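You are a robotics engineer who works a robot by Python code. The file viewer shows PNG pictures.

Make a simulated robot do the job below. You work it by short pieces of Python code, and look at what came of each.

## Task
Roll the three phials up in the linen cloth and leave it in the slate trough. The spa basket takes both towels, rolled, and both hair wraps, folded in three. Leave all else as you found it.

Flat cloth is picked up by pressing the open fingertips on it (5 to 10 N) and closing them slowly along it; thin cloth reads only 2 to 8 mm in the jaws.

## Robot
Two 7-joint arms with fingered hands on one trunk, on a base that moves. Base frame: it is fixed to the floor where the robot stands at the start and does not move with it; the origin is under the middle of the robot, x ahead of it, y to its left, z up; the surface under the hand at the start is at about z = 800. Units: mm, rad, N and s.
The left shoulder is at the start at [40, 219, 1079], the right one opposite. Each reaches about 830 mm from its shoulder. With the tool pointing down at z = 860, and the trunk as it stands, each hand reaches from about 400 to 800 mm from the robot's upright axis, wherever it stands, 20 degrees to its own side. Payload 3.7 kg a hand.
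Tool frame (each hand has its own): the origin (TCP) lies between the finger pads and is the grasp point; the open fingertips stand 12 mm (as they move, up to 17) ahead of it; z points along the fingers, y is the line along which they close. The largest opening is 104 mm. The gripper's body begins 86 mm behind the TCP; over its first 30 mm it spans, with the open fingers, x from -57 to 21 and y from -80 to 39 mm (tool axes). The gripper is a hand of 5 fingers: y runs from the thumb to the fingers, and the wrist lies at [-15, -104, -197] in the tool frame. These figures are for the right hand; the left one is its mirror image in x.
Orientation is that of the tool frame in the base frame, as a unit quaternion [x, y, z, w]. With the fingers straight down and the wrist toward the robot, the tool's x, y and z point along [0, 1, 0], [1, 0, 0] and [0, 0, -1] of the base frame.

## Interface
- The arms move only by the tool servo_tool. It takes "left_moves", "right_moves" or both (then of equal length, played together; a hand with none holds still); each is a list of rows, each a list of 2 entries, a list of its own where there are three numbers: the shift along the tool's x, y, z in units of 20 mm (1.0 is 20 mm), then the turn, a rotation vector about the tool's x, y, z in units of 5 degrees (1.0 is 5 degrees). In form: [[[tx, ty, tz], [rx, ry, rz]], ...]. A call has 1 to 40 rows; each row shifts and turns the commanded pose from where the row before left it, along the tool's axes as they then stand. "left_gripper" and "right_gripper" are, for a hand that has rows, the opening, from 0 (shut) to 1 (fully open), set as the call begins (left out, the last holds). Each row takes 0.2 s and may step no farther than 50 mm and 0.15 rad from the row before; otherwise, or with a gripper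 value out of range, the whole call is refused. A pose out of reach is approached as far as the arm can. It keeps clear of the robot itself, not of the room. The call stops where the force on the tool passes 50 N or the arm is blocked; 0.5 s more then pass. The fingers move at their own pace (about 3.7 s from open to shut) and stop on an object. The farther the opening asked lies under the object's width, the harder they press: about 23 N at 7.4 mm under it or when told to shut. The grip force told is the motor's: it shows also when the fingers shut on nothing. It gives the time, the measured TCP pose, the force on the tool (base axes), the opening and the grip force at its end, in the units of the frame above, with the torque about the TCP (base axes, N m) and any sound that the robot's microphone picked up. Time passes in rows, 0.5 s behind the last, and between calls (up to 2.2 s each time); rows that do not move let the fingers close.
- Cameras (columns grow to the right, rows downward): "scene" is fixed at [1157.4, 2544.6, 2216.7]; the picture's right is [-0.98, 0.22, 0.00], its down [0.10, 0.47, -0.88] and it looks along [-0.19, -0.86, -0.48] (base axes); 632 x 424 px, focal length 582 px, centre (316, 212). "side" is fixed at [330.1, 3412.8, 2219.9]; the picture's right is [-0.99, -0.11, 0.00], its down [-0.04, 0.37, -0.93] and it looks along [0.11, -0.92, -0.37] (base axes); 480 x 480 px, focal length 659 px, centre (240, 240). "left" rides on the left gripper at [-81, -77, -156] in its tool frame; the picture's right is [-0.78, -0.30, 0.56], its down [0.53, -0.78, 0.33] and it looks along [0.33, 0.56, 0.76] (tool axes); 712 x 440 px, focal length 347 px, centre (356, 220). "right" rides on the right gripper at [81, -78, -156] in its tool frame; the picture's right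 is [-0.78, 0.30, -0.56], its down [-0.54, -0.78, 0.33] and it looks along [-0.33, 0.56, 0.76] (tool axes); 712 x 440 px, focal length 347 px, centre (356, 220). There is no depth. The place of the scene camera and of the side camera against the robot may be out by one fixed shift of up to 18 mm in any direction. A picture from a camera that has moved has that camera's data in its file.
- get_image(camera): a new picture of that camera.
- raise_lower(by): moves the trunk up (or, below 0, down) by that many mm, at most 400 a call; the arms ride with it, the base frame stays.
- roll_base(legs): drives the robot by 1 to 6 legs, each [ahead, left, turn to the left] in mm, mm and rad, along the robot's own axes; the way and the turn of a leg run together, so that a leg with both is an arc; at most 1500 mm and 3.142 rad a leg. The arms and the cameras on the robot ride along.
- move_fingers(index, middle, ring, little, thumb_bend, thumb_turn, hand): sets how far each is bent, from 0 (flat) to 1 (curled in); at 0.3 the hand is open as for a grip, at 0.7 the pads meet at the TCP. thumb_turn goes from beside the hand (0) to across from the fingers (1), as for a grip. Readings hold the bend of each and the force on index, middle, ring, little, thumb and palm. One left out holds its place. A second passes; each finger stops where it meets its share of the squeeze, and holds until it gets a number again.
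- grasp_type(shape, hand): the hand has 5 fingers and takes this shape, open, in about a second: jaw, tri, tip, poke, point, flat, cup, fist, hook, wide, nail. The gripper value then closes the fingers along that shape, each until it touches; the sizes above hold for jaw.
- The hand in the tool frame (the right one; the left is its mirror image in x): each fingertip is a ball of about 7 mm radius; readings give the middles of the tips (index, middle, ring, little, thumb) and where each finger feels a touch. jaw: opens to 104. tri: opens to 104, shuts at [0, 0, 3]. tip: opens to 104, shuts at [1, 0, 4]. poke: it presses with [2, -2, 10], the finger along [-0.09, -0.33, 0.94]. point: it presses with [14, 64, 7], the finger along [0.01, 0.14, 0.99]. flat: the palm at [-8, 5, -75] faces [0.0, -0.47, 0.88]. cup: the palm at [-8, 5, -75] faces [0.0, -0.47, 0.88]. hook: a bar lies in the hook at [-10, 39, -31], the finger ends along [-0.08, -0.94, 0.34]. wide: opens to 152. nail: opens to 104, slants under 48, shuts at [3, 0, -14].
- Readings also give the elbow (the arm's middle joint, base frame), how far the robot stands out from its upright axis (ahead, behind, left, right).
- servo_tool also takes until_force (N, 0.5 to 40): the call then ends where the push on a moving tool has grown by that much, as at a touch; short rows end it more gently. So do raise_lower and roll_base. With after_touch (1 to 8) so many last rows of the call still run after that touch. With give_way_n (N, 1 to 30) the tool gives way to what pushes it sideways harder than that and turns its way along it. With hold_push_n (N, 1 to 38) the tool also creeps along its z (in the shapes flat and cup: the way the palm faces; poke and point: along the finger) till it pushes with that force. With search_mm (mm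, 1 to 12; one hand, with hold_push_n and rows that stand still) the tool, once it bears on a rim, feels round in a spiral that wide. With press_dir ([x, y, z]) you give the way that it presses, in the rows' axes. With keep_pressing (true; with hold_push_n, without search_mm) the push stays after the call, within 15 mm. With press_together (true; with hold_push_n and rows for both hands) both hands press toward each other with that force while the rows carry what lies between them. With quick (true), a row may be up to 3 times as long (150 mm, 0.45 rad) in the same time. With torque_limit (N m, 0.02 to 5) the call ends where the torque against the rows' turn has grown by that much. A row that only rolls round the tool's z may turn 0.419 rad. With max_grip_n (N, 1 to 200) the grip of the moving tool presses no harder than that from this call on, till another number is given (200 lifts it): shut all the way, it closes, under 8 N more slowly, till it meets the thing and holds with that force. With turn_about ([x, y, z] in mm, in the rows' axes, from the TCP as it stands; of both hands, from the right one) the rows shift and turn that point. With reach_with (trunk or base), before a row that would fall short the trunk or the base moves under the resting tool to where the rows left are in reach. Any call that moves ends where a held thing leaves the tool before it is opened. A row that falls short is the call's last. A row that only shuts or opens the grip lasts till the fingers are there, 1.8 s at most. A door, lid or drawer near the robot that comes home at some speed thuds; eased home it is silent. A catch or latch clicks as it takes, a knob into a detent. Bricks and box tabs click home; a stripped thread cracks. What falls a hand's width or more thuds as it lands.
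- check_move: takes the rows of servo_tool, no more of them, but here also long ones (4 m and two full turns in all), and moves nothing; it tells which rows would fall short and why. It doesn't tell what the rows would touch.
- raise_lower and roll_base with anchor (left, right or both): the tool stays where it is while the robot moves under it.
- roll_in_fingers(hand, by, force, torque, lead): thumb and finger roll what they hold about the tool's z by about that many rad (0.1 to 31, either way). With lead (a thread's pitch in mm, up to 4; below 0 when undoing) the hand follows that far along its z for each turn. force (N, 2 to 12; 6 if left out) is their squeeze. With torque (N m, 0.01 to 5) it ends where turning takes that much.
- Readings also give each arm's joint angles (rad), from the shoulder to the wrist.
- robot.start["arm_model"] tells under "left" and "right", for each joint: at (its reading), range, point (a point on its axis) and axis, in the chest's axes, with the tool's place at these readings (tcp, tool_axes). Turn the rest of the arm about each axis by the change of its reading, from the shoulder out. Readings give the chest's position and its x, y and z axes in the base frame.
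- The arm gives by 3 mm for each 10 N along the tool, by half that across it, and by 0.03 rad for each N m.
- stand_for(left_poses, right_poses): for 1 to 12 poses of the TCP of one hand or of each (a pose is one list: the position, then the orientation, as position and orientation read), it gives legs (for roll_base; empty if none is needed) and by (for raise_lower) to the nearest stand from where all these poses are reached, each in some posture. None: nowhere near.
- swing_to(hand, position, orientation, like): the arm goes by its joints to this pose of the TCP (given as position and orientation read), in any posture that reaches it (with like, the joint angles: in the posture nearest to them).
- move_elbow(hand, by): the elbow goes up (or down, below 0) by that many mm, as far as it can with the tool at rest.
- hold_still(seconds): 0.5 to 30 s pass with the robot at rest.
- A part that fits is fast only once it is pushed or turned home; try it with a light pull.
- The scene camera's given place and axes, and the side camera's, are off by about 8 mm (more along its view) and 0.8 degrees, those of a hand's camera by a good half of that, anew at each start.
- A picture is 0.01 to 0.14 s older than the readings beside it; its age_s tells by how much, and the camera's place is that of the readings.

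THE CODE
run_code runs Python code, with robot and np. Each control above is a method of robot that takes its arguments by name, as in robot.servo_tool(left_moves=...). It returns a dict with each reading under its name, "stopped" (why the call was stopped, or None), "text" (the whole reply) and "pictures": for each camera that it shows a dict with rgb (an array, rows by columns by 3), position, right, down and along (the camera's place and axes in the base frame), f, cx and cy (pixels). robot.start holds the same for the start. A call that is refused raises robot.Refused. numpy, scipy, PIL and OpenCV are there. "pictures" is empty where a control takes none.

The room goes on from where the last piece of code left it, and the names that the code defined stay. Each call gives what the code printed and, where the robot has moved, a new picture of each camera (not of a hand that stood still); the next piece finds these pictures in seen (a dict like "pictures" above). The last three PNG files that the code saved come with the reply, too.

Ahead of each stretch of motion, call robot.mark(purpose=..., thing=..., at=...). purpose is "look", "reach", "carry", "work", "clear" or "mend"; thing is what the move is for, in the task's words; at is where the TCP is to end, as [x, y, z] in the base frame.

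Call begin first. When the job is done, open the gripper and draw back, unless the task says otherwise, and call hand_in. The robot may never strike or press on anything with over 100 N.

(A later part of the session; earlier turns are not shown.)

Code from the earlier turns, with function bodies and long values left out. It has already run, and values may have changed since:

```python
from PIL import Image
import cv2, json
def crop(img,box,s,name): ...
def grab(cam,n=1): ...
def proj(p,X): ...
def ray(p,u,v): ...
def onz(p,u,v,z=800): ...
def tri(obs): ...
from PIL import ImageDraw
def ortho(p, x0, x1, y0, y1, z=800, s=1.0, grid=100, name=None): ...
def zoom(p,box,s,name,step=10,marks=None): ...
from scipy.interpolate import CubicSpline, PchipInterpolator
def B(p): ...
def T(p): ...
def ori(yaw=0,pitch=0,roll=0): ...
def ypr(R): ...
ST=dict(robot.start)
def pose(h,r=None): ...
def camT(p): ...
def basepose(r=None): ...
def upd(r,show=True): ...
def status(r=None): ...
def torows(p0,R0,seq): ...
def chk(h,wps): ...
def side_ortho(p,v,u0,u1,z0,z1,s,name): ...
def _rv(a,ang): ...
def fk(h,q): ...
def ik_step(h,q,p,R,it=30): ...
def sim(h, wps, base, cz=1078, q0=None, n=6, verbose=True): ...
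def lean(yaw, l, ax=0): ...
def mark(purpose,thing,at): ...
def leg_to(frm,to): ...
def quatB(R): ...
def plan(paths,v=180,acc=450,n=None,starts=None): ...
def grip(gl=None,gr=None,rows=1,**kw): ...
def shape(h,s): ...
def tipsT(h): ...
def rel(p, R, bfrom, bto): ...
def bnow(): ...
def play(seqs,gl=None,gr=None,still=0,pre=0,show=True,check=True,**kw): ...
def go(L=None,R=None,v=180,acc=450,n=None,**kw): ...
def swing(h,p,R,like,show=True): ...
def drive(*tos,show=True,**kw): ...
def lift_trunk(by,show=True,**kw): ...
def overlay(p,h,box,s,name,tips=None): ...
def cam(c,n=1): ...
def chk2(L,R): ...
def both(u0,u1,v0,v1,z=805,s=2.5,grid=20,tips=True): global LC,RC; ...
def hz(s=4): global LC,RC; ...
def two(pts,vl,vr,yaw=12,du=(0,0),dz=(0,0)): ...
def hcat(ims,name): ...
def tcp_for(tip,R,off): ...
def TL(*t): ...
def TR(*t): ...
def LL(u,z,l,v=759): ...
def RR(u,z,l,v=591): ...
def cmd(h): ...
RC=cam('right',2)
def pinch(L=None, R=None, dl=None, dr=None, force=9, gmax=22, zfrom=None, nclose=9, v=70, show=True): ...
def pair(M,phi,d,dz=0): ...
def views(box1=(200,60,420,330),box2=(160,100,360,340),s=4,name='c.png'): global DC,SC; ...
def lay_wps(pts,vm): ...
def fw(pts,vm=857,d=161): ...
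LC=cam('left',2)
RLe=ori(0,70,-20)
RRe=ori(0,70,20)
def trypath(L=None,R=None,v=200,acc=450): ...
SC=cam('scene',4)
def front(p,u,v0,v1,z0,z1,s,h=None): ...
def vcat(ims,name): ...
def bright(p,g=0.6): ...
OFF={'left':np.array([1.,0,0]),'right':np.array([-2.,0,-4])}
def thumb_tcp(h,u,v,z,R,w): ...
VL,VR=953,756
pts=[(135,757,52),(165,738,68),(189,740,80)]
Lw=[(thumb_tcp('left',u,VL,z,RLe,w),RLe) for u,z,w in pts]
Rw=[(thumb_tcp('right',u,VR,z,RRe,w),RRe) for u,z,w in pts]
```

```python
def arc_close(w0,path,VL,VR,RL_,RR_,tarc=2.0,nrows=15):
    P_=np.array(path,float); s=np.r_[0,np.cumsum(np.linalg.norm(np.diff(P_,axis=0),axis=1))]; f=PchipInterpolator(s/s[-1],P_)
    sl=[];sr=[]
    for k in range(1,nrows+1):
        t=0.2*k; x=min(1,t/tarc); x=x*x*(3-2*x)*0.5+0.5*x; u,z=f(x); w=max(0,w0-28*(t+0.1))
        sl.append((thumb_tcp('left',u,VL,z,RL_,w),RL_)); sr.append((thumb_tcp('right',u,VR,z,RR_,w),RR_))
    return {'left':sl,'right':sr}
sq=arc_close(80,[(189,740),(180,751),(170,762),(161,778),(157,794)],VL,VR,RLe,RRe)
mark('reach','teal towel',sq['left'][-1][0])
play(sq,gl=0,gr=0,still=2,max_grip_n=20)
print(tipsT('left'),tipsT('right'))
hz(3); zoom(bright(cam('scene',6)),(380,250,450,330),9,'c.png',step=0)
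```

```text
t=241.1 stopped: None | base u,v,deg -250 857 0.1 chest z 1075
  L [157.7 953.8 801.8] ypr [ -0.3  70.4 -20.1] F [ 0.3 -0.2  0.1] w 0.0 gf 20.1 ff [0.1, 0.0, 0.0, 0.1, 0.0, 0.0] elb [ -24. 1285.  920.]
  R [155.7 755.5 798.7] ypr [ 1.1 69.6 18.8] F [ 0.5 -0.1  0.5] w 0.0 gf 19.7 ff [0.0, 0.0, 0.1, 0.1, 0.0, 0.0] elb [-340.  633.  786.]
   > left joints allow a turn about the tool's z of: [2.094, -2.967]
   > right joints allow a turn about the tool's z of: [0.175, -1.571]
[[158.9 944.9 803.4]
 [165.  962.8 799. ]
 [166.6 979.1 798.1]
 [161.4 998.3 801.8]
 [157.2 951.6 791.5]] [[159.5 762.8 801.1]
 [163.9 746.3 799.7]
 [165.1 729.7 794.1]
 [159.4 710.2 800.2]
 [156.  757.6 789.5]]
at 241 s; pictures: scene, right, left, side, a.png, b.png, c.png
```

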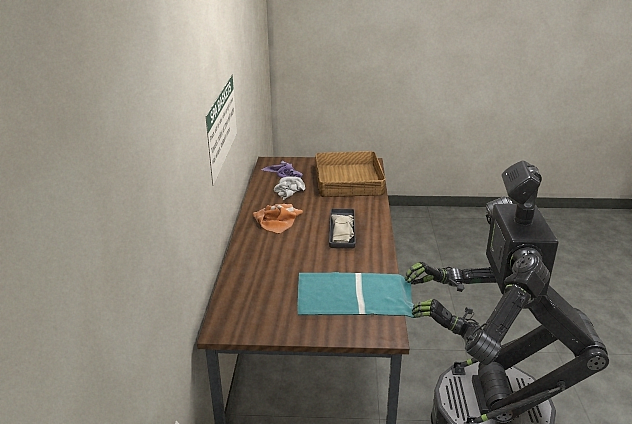

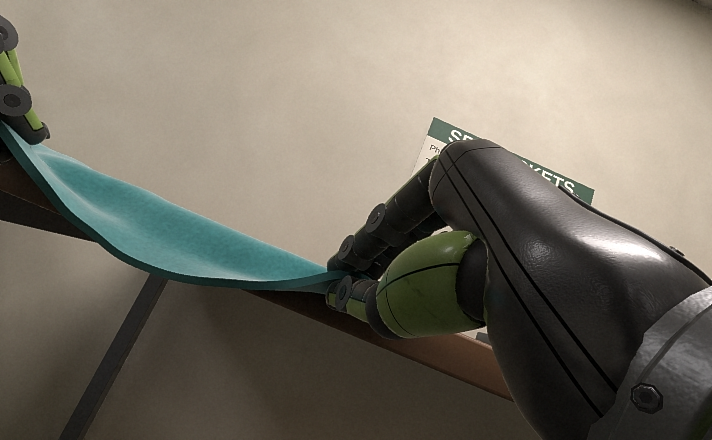

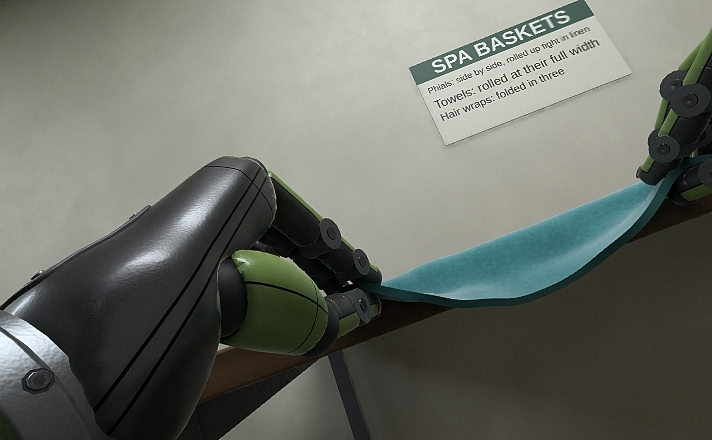

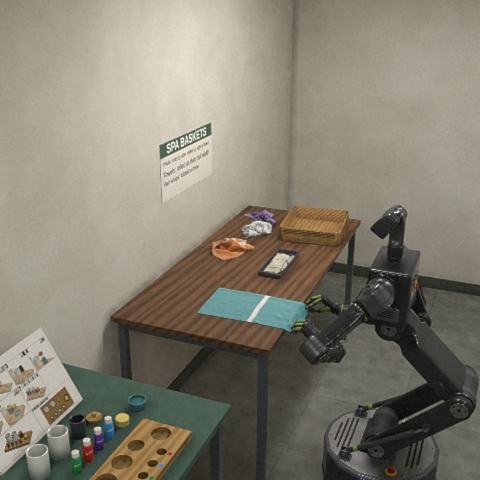

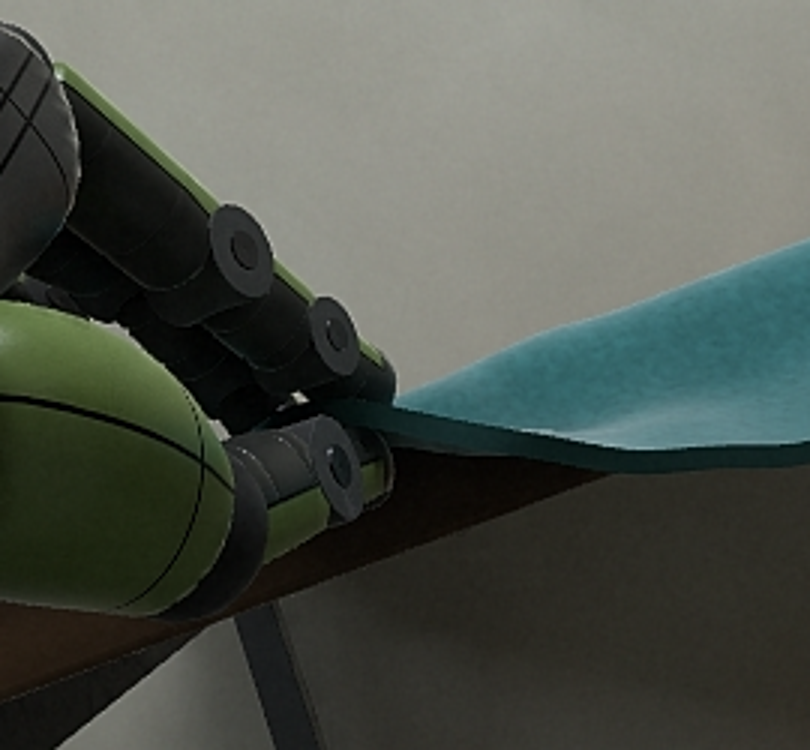

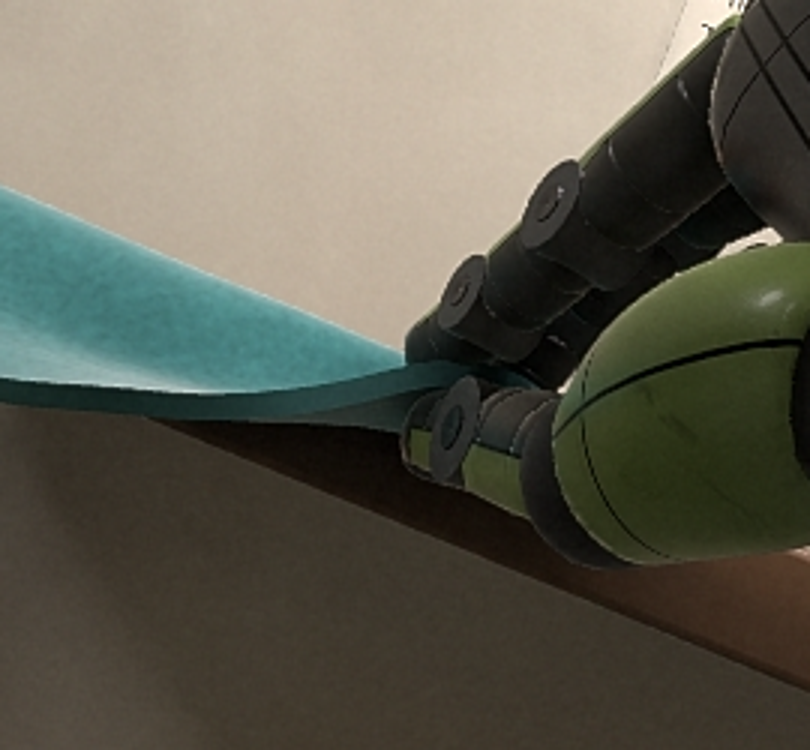

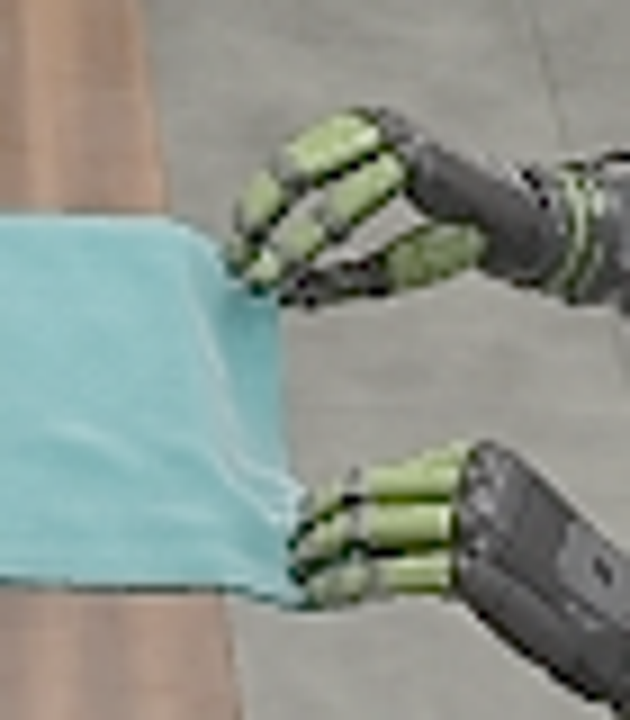

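```python
status()
views()
both(100,340,680,1030,805,2.2)
```

```text
t=241.1 stopped: None | base u,v,deg -250 857 0.1 chest z 1075
  L [157.7 953.8 801.8] ypr [ -0.3  70.4 -20.1] F [ 0.3 -0.2  0.1] w 0.0 gf 20.1 ff [0.1, 0.0, 0.0, 0.1, 0.0, 0.0] elb [ -24. 1285.  920.]
  R [155.7 755.5 798.7] ypr [ 1.1 69.6 18.8] F [ 0.5 -0.1  0.5] w 0.0 gf 19.7 ff [0.0, 0.0, 0.1, 0.1, 0.0, 0.0] elb [-340.  633.  786.]
   > left joints allow a turn about the tool's z of: [2.094, -2.967]
   > right joints allow a turn about the tool's z of: [0.175, -1.571]
at 241 s; pictures: c.png, a.png, b.png
```

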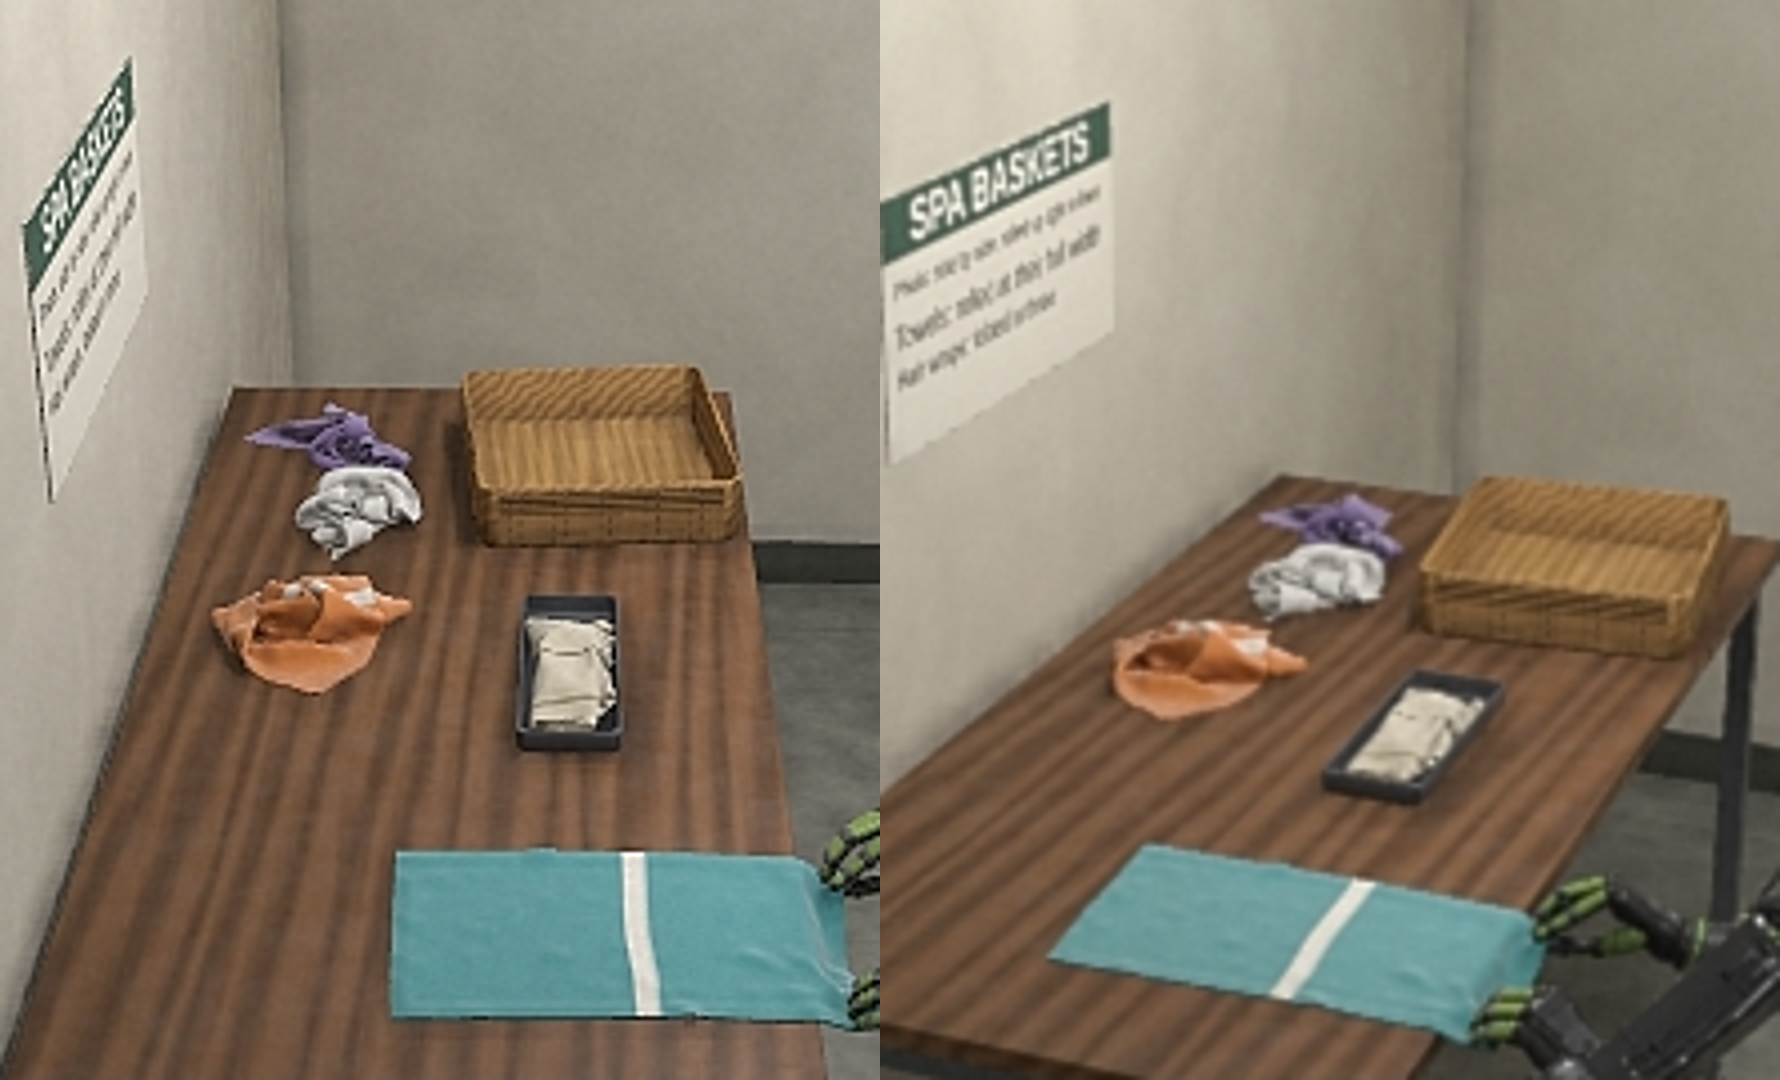

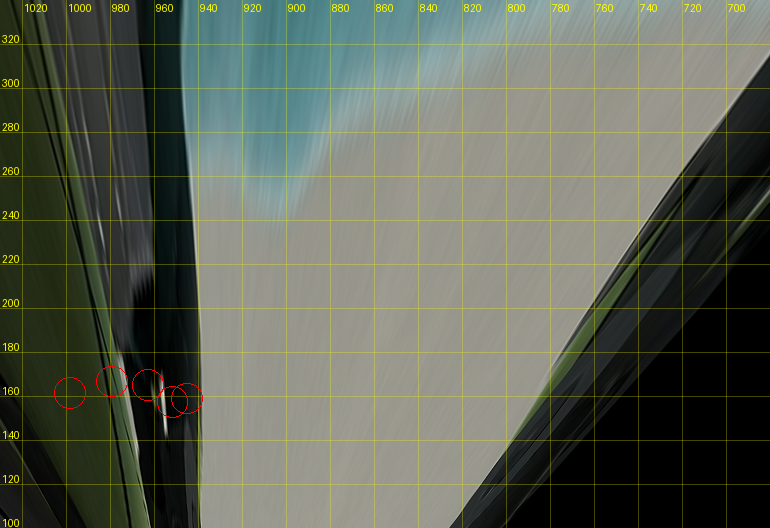

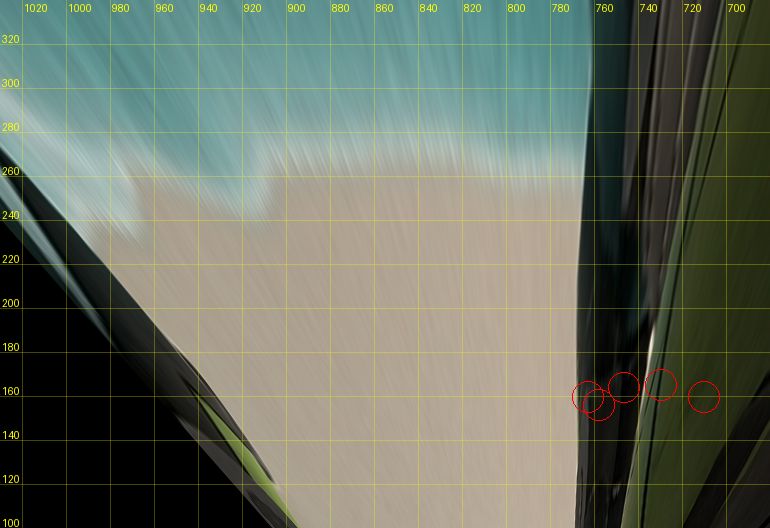

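```python
LC=cam('left');RC=cam('right')
zoom(LC,(0,0,712,440),1.5,'a.png',step=0);zoom(RC,(0,0,712,440),1.5,'b.png',step=0)
path=[(160,822,40),(172,842,5),(200,848,-25),(228,840,-42),(248,829,-47)]
Lw=[((u,956,z),ori(0,p,-20)) for u,z,p in path]
Rw=[((u-2,753,z-4),ori(0,p,20)) for u,z,p in path]
print(trypath(Lw,Rw,v=150))
sim('left',Lw,(-250,857,0),cz=1075);sim('right',Rw,(-250,857,0),cz=1075)
print(OFF)
```

```text
N=23 every row is in reach
  err 0 0.00 q [ 0.89  0.97 -1.71  2.41 -0.64 -1.23  1.93] margin 0.10 j4 elbow [ -61. 1324.  951.] wrist [ -36. 1038.  893.]
  err 0 0.00 q [ 1.25  0.96 -1.48  2.35  0.61 -1.17  1.64] margin 0.16 j4 elbow [ -21. 1322. 1016.] wrist [  52. 1038. 1013.]
  err 0 0.00 q [ 1.42  0.79 -1.44  1.87  1.4  -1.26  1.26] margin 0.64 j4 elbow [  24. 1285. 1043.] wrist [ 182. 1038. 1056.]
  err 0 0.00 q [ 1.44  0.61 -1.47  1.44  1.7  -1.41  1.03] margin 0.59 j6 elbow [  58. 1240. 1044.] wrist [ 271. 1038. 1044.]
  err 0 0.00 q [ 1.45  0.51 -1.52  1.22  1.78 -1.46  0.92] margin 0.55 j6 elbow [  73. 1212. 1043.] wrist [ 309. 1038. 1028.]
  err 0 0.00 q [-0.25  0.41 -0.39  2.41 -0.24 -0.7   0.76] margin 0.10 j4 elbow [-264.  516.  786.] wrist [-38. 672. 889.]
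  err 0 0.00 q [ 0.37  0.45 -0.43  2.35  0.44 -1.63  0.87] margin 0.16 j4 elbow [-90. 505. 812.] wrist [  50.  672. 1009.]
  err 0 0.00 q [ 0.92  0.6  -0.78  1.88  1.1  -1.69  1.13] margin 0.32 j6 elbow [ 12. 467. 924.] wrist [ 180.  672. 1052.]
  err 0 0.00 q [ 1.22  0.57 -1.13  1.45  1.48 -1.61  1.04] margin 0.40 j6 elbow [ 52. 480. 988.] wrist [ 269.  672. 1040.]
  err 0 0.00 q [ 1.34  0.51 -1.34  1.23  1.65 -1.55  0.93] margin 0.46 j6 elbow [  70.  499. 1015.] wrist [ 307.  672. 1024.]
{'left': array([1., 0., 0.]), 'right': array([-2.,  0., -4.])}
at 241 s; pictures: scene, side, a.png, b.png
```

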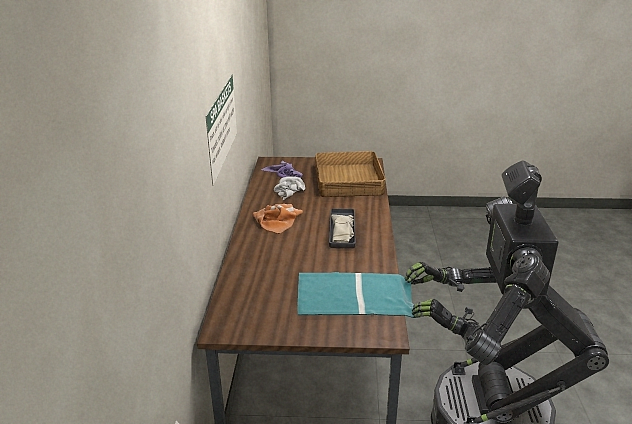

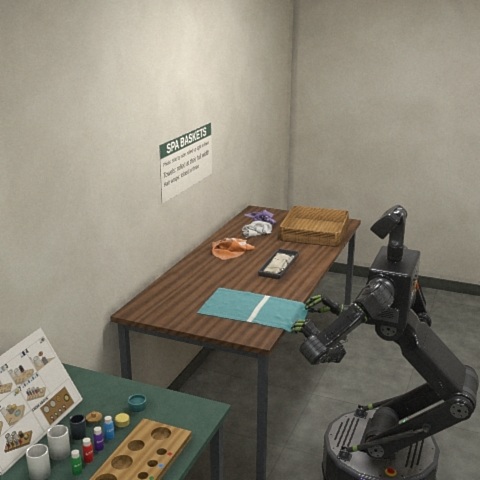

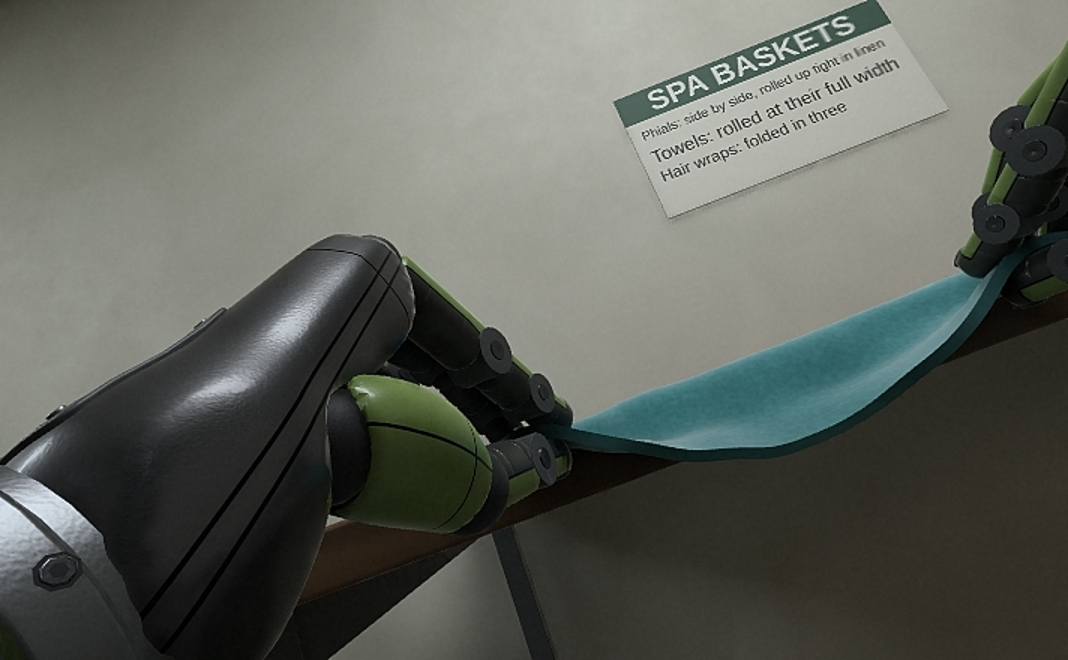

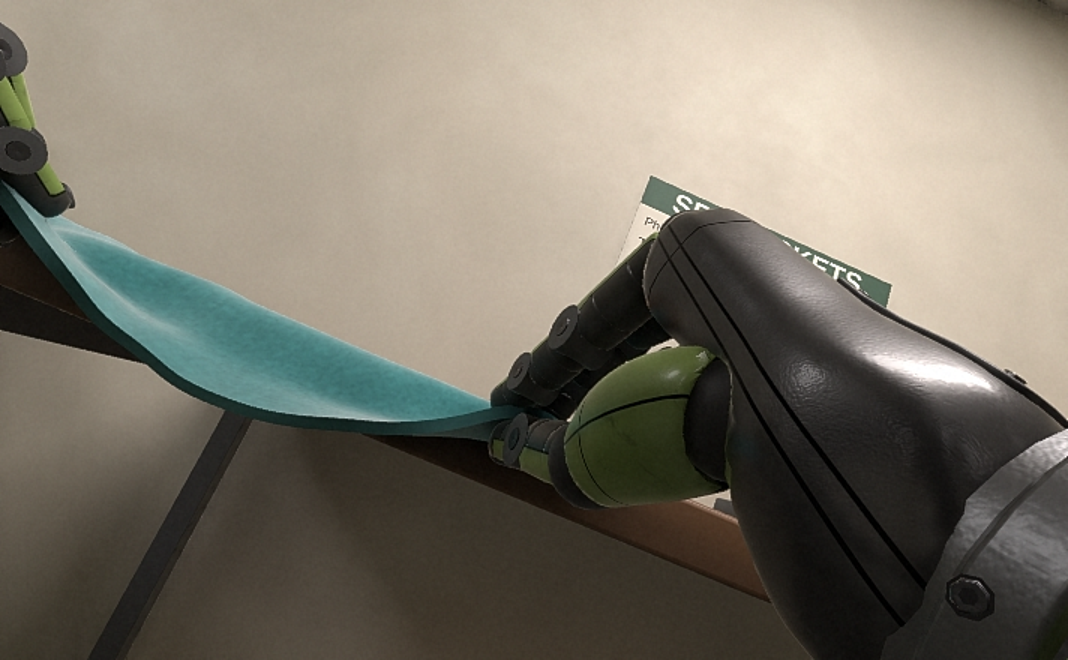

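```python
mark('work','teal towel',(248,855,829))
go(L=Lw,R=Rw,v=150)
views(box1=(330,230,450,340),box2=(240,260,350,360),s=7)
LC=cam('left');RC=cam('right')
zoom(LC,(150,100,712,440),1.8,'a.png',step=0);zoom(RC,(0,100,562,440),1.8,'b.png',step=0)
```

```text
t=247.0 stopped: None | base u,v,deg -250 857 0.1 chest z 1074
  L [247.9 955.3 828.8] ypr [ -0.7 -46.6 -20. ] F [ 0.1 -0.9 -0.2] w 0.0 gf 19.9 ff [0.0, 0.0, 0.1, 0.0, 0.0, 0.0] elb [  79. 1217. 1077.]
  R [246.1 753.2 824.1] ypr [ -0.5 -47.3  19.1] F [-0.4 -0.   2.2] w 0.0 gf 19.7 ff [0.1, 0.1, 0.1, 0.0, 0.0, 0.0] elb [ 60. 536. 939.]
   > left joints allow a turn about the tool's z of: [1.745, -1.222]
   > right joints allow a turn about the tool's z of: [1.222, -1.571]
at 247 s; pictures: scene, right, left, side, c.png, a.png, b.png
```

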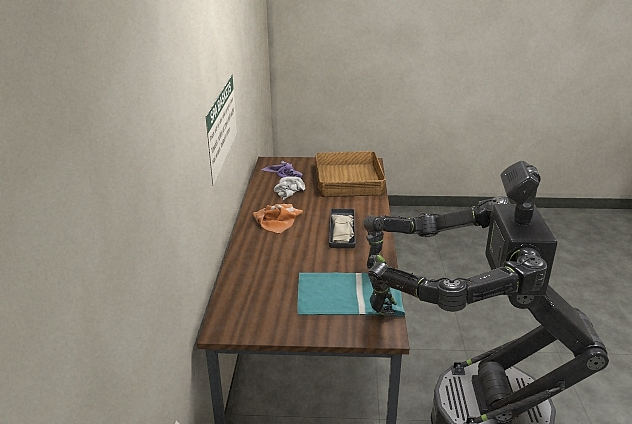

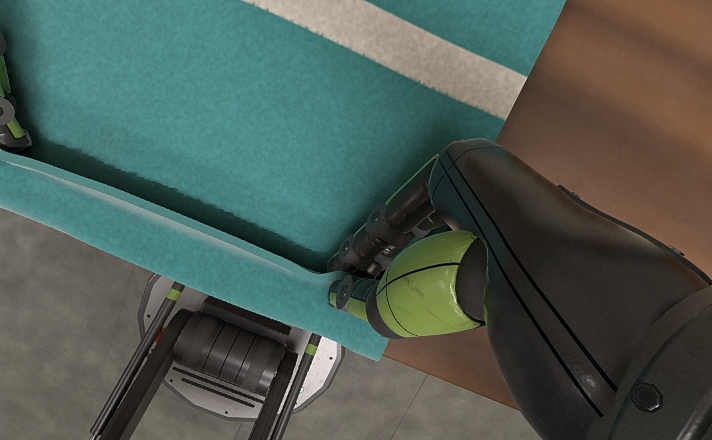

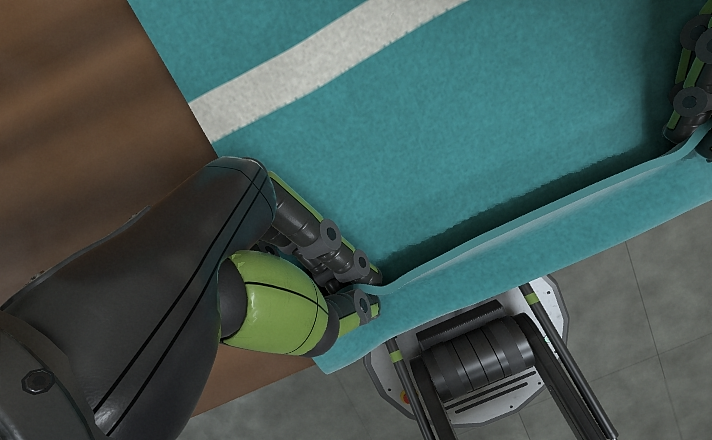

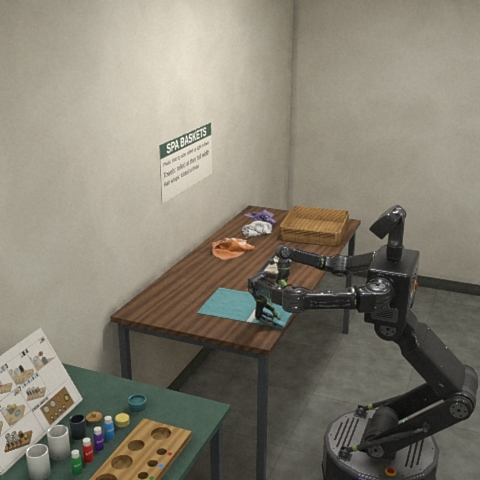

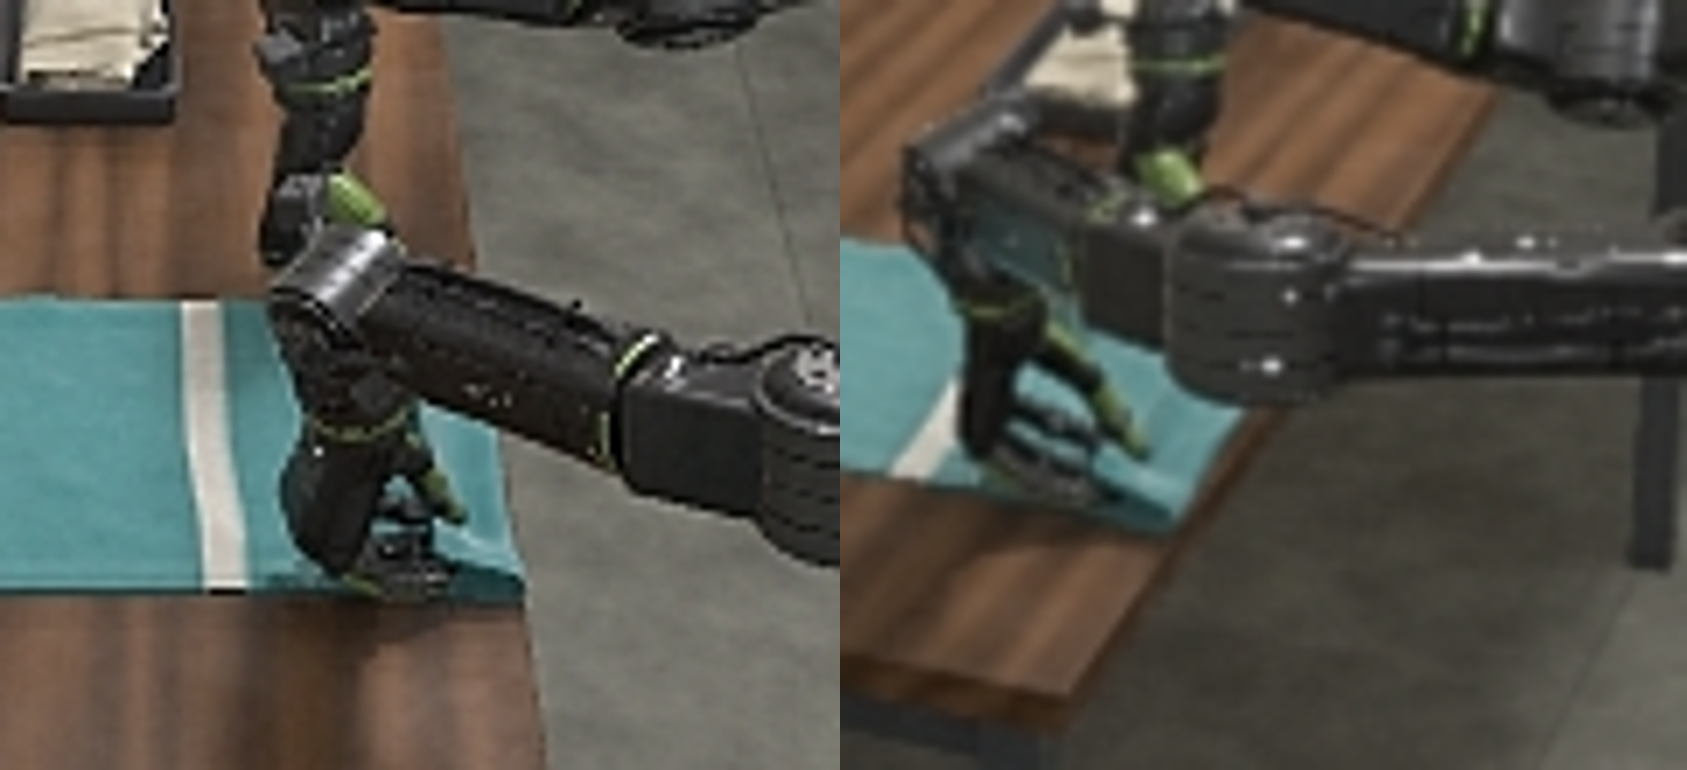

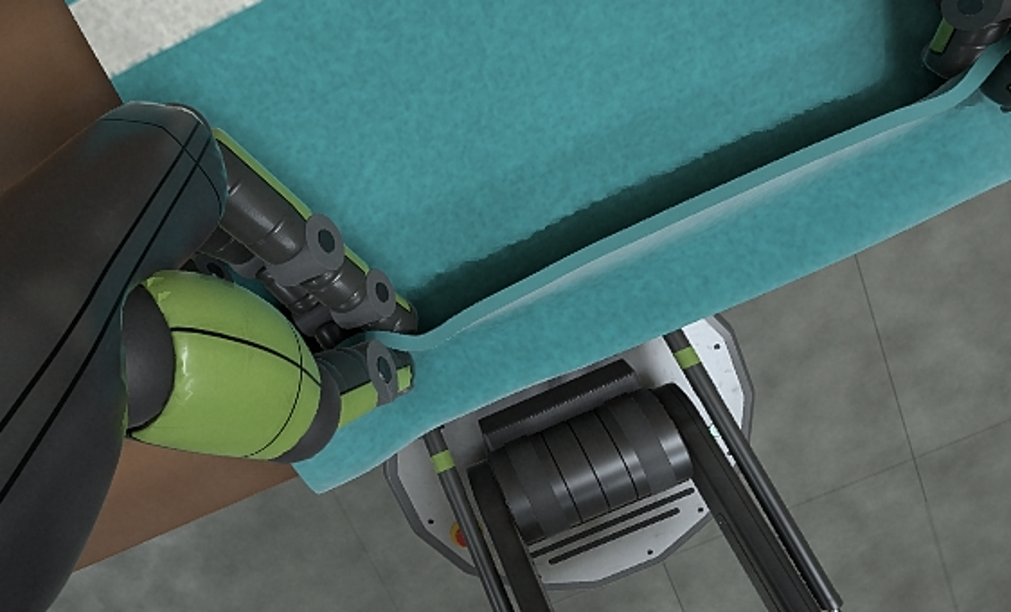

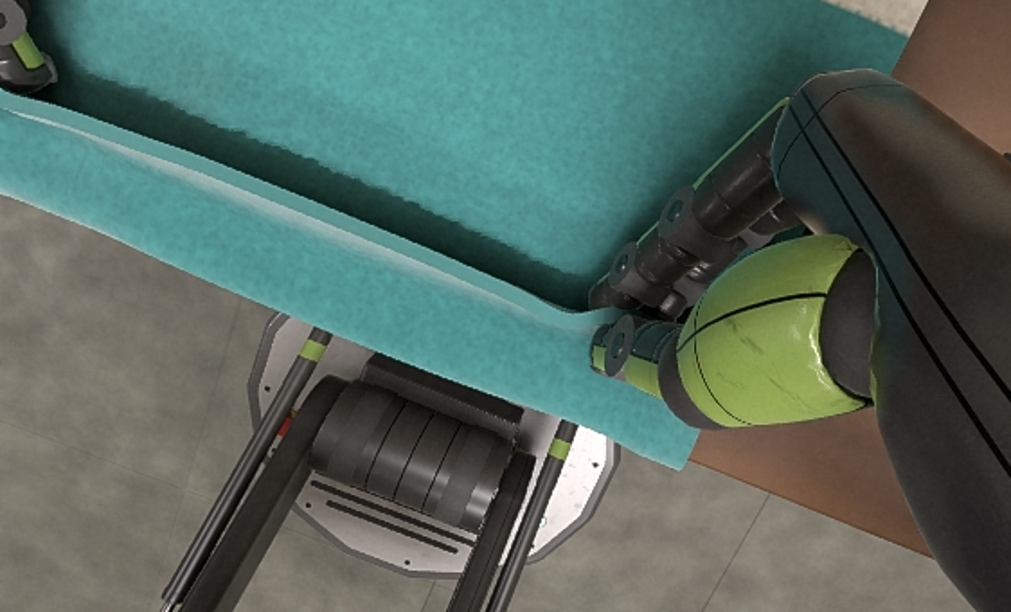

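```python
both(170,330,690,1020,808,3.0)
ortho(SC,150,420,680,1030,803,3,grid=20,name='c.png')
print(tipsT('left'),tipsT('right'))
```

```text
[[246.9 946.3 828. ]
 [243.4 961.8 823.5]
 [241.  980.8 822.7]
 [247.1 999.8 825.8]
 [238.9 953.2 833.9]] [[246.5 760.5 819.5]
 [244.2 746.9 815.2]
 [237.6 727.3 818.1]
 [245.5 707.8 820.7]
 [237.5 753.4 827.5]]
at 247 s; pictures: a.png, b.png, c.png
```

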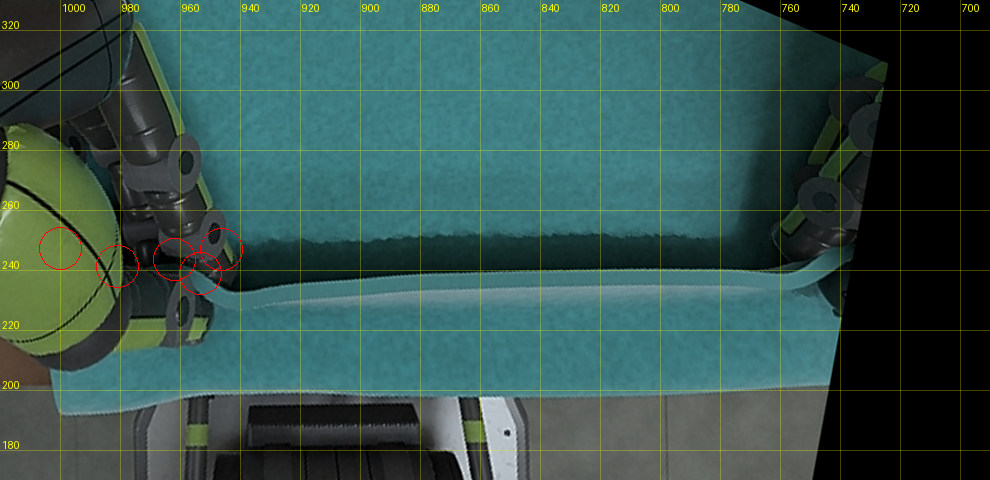

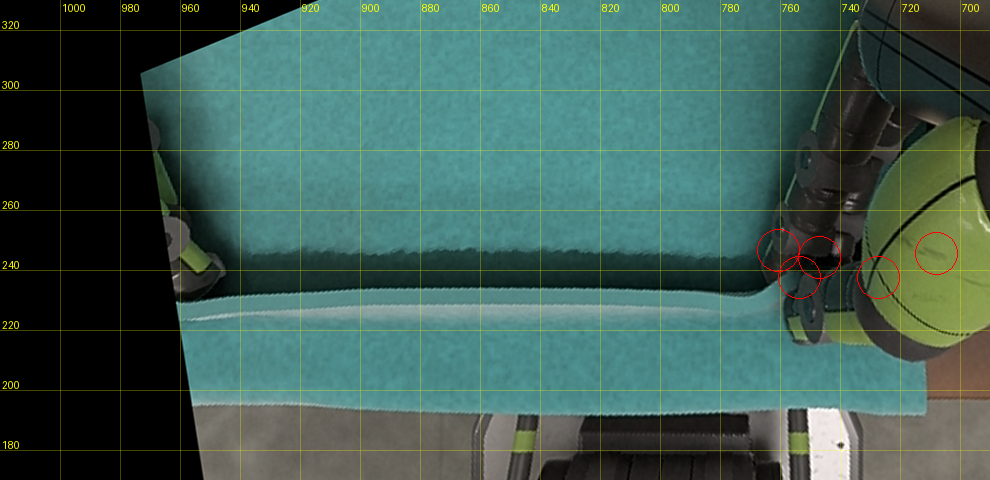

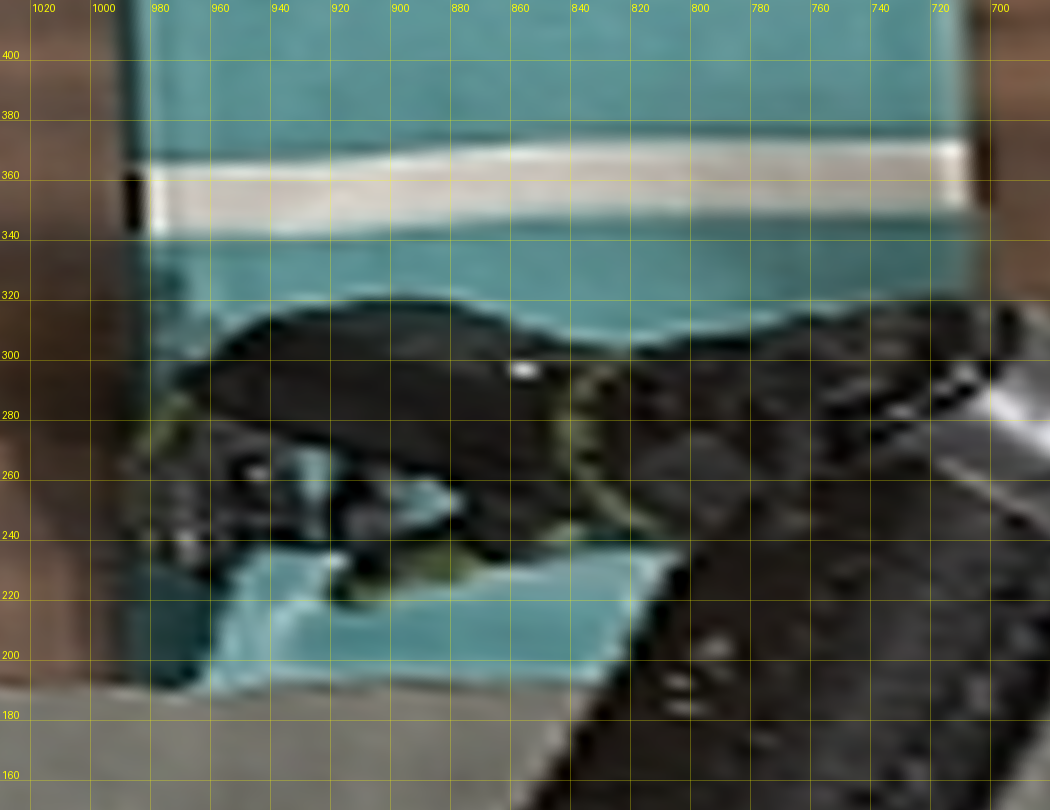

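```python
def finger_tcp(h,u,v,z,R,w):
    # TCP so that the middle fingertip is at (u,z); v is the TCP's v
    sx=1 if h=='right' else -1
    p=np.array([u,v,z],float)+OFF[h]-R@np.array([-11*sx,w/2+7,4]); p[1]=v; return p
def stroke(keys,w0,w1,VL,VR,roll=20,yaw=0,ref='finger',lag=0.1):
    # keys: (t,u,z,pitch) of the middle fingertip (or thumb); opening runs from w0 to w1 at 28 mm/s
    K=np.array(keys,float); f=PchipInterpolator(K[:,0],K[:,1:]); N=int(round(K[-1,0]/0.2)); sq={'left':[],'right':[]}
    for k in range(1,N+1):
        t=0.2*k; u,z,p=f(min(t,K[-1,0])); w=w0+np.sign(w1-w0)*min(abs(w1-w0),28*(t+lag))
        for h,V,s in(('left',VL,-1),('right',VR,1)):
            V_=V(t) if callable(V) else V
            R=ori(s*yaw,p,s*roll)
            if ref=='finger': q=finger_tcp(h,u,V_,z,R,w)
            else: q=thumb_tcp(h,u,V_,z,R,w); q[1]=V_
            sq[h].append((q,R))
    return sq
sq=stroke([(0,243,822,-47),(0.7,262,826,-22),(1.3,270,831,-8),(2.0,269,833,-2),(2.8,264,830,0)],0,74,lambda t:956-12*min(1,max(0,(t-1)/1.8)),lambda t:753+7*min(1,max(0,(t-1)/1.8)))
for a,b in zip(sq['left'],sq['right']): print(a[0],b[0],ypr(a[1]))
print(cmd('left')[0],cmd('right')[0])
mark('work','teal towel',(222,852,836))
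play(sq,gl=74/104,gr=74/104)
views(box1=(330,230,450,340),box2=(240,260,350,360),s=7)
LC=cam('left');RC=cam('right')
zoom(LC,(150,100,712,440),1.8,'a.png',step=0);zoom(RC,(0,100,562,440),1.8,'b.png',step=0)
```

```text
[246.6 956.  835.8] [243.6 753.  831.8] [ -0.  -38.9 -20. ]
[248.3 956.  837.8] [245.3 753.  833.8] [ -0.  -31.5 -20. ]
[249.  956.  839.2] [246.  753.  835.2] [  0.  -24.9 -20. ]
[248.8 956.  840.3] [245.8 753.  836.3] [  0.  -19.2 -20. ]
[248.4 956.  841.4] [245.4 753.  837.4] [  0.  -13.8 -20. ]
[247.  954.7 842. ] [244.  753.8 838. ] [  0.   -9.5 -20. ]
[244.1 953.3 842.2] [241.1 754.6 838.2] [  0.   -6.8 -20. ]
[240.7 952.  842.2] [237.7 755.3 838.2] [  0.   -4.7 -20. ]
[237.3 950.7 842.1] [234.3 756.1 838.1] [  0.   -3.1 -20. ]
[233.9 949.3 841.8] [230.9 756.9 837.8] [  0.  -2. -20.]
[230.3 948.  841.2] [227.3 757.7 837.2] [  0.   -1.2 -20. ]
[226.2 946.7 840.2] [223.2 758.4 836.2] [  0.   -0.6 -20. ]
[222.7 945.3 838.9] [219.7 759.2 834.9] [  0.   -0.2 -20. ]
[221.  944.  837.5] [218.  760.  833.5] [  0.  -0. -20.]
[247.9 955.3 828.8] [246.1 753.2 824.1]
t=250.9 stopped: None | base u,v,deg -250 857 0.1 chest z 1077
  L [220.1 944.6 837.9] ypr [ -0.4   0.3 -19.9] F [ 0.3 -0.6 -0.2] w 72.9 gf 0.1 ff [0.0, 0.1, 0.0, 0.0, 0.1, 0.0] elb [  22. 1298. 1082.]
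  R [217.3 761.  834. ] ypr [ 0.  -0.5 19.6] F [ 0.2 -0.1  0.4] w 75.6 gf 0.0 ff [0.1, 0.0, 0.1, 0.1, 0.1, 0.0] elb [-24. 449. 900.]
   > left joints allow a turn about the tool's z of: [0.873, -1.92]
   > right joints allow a turn about the tool's z of: [1.92, -3.84]
at 251 s; pictures: scene, right, left, side, c.png, a.png, b.png
```

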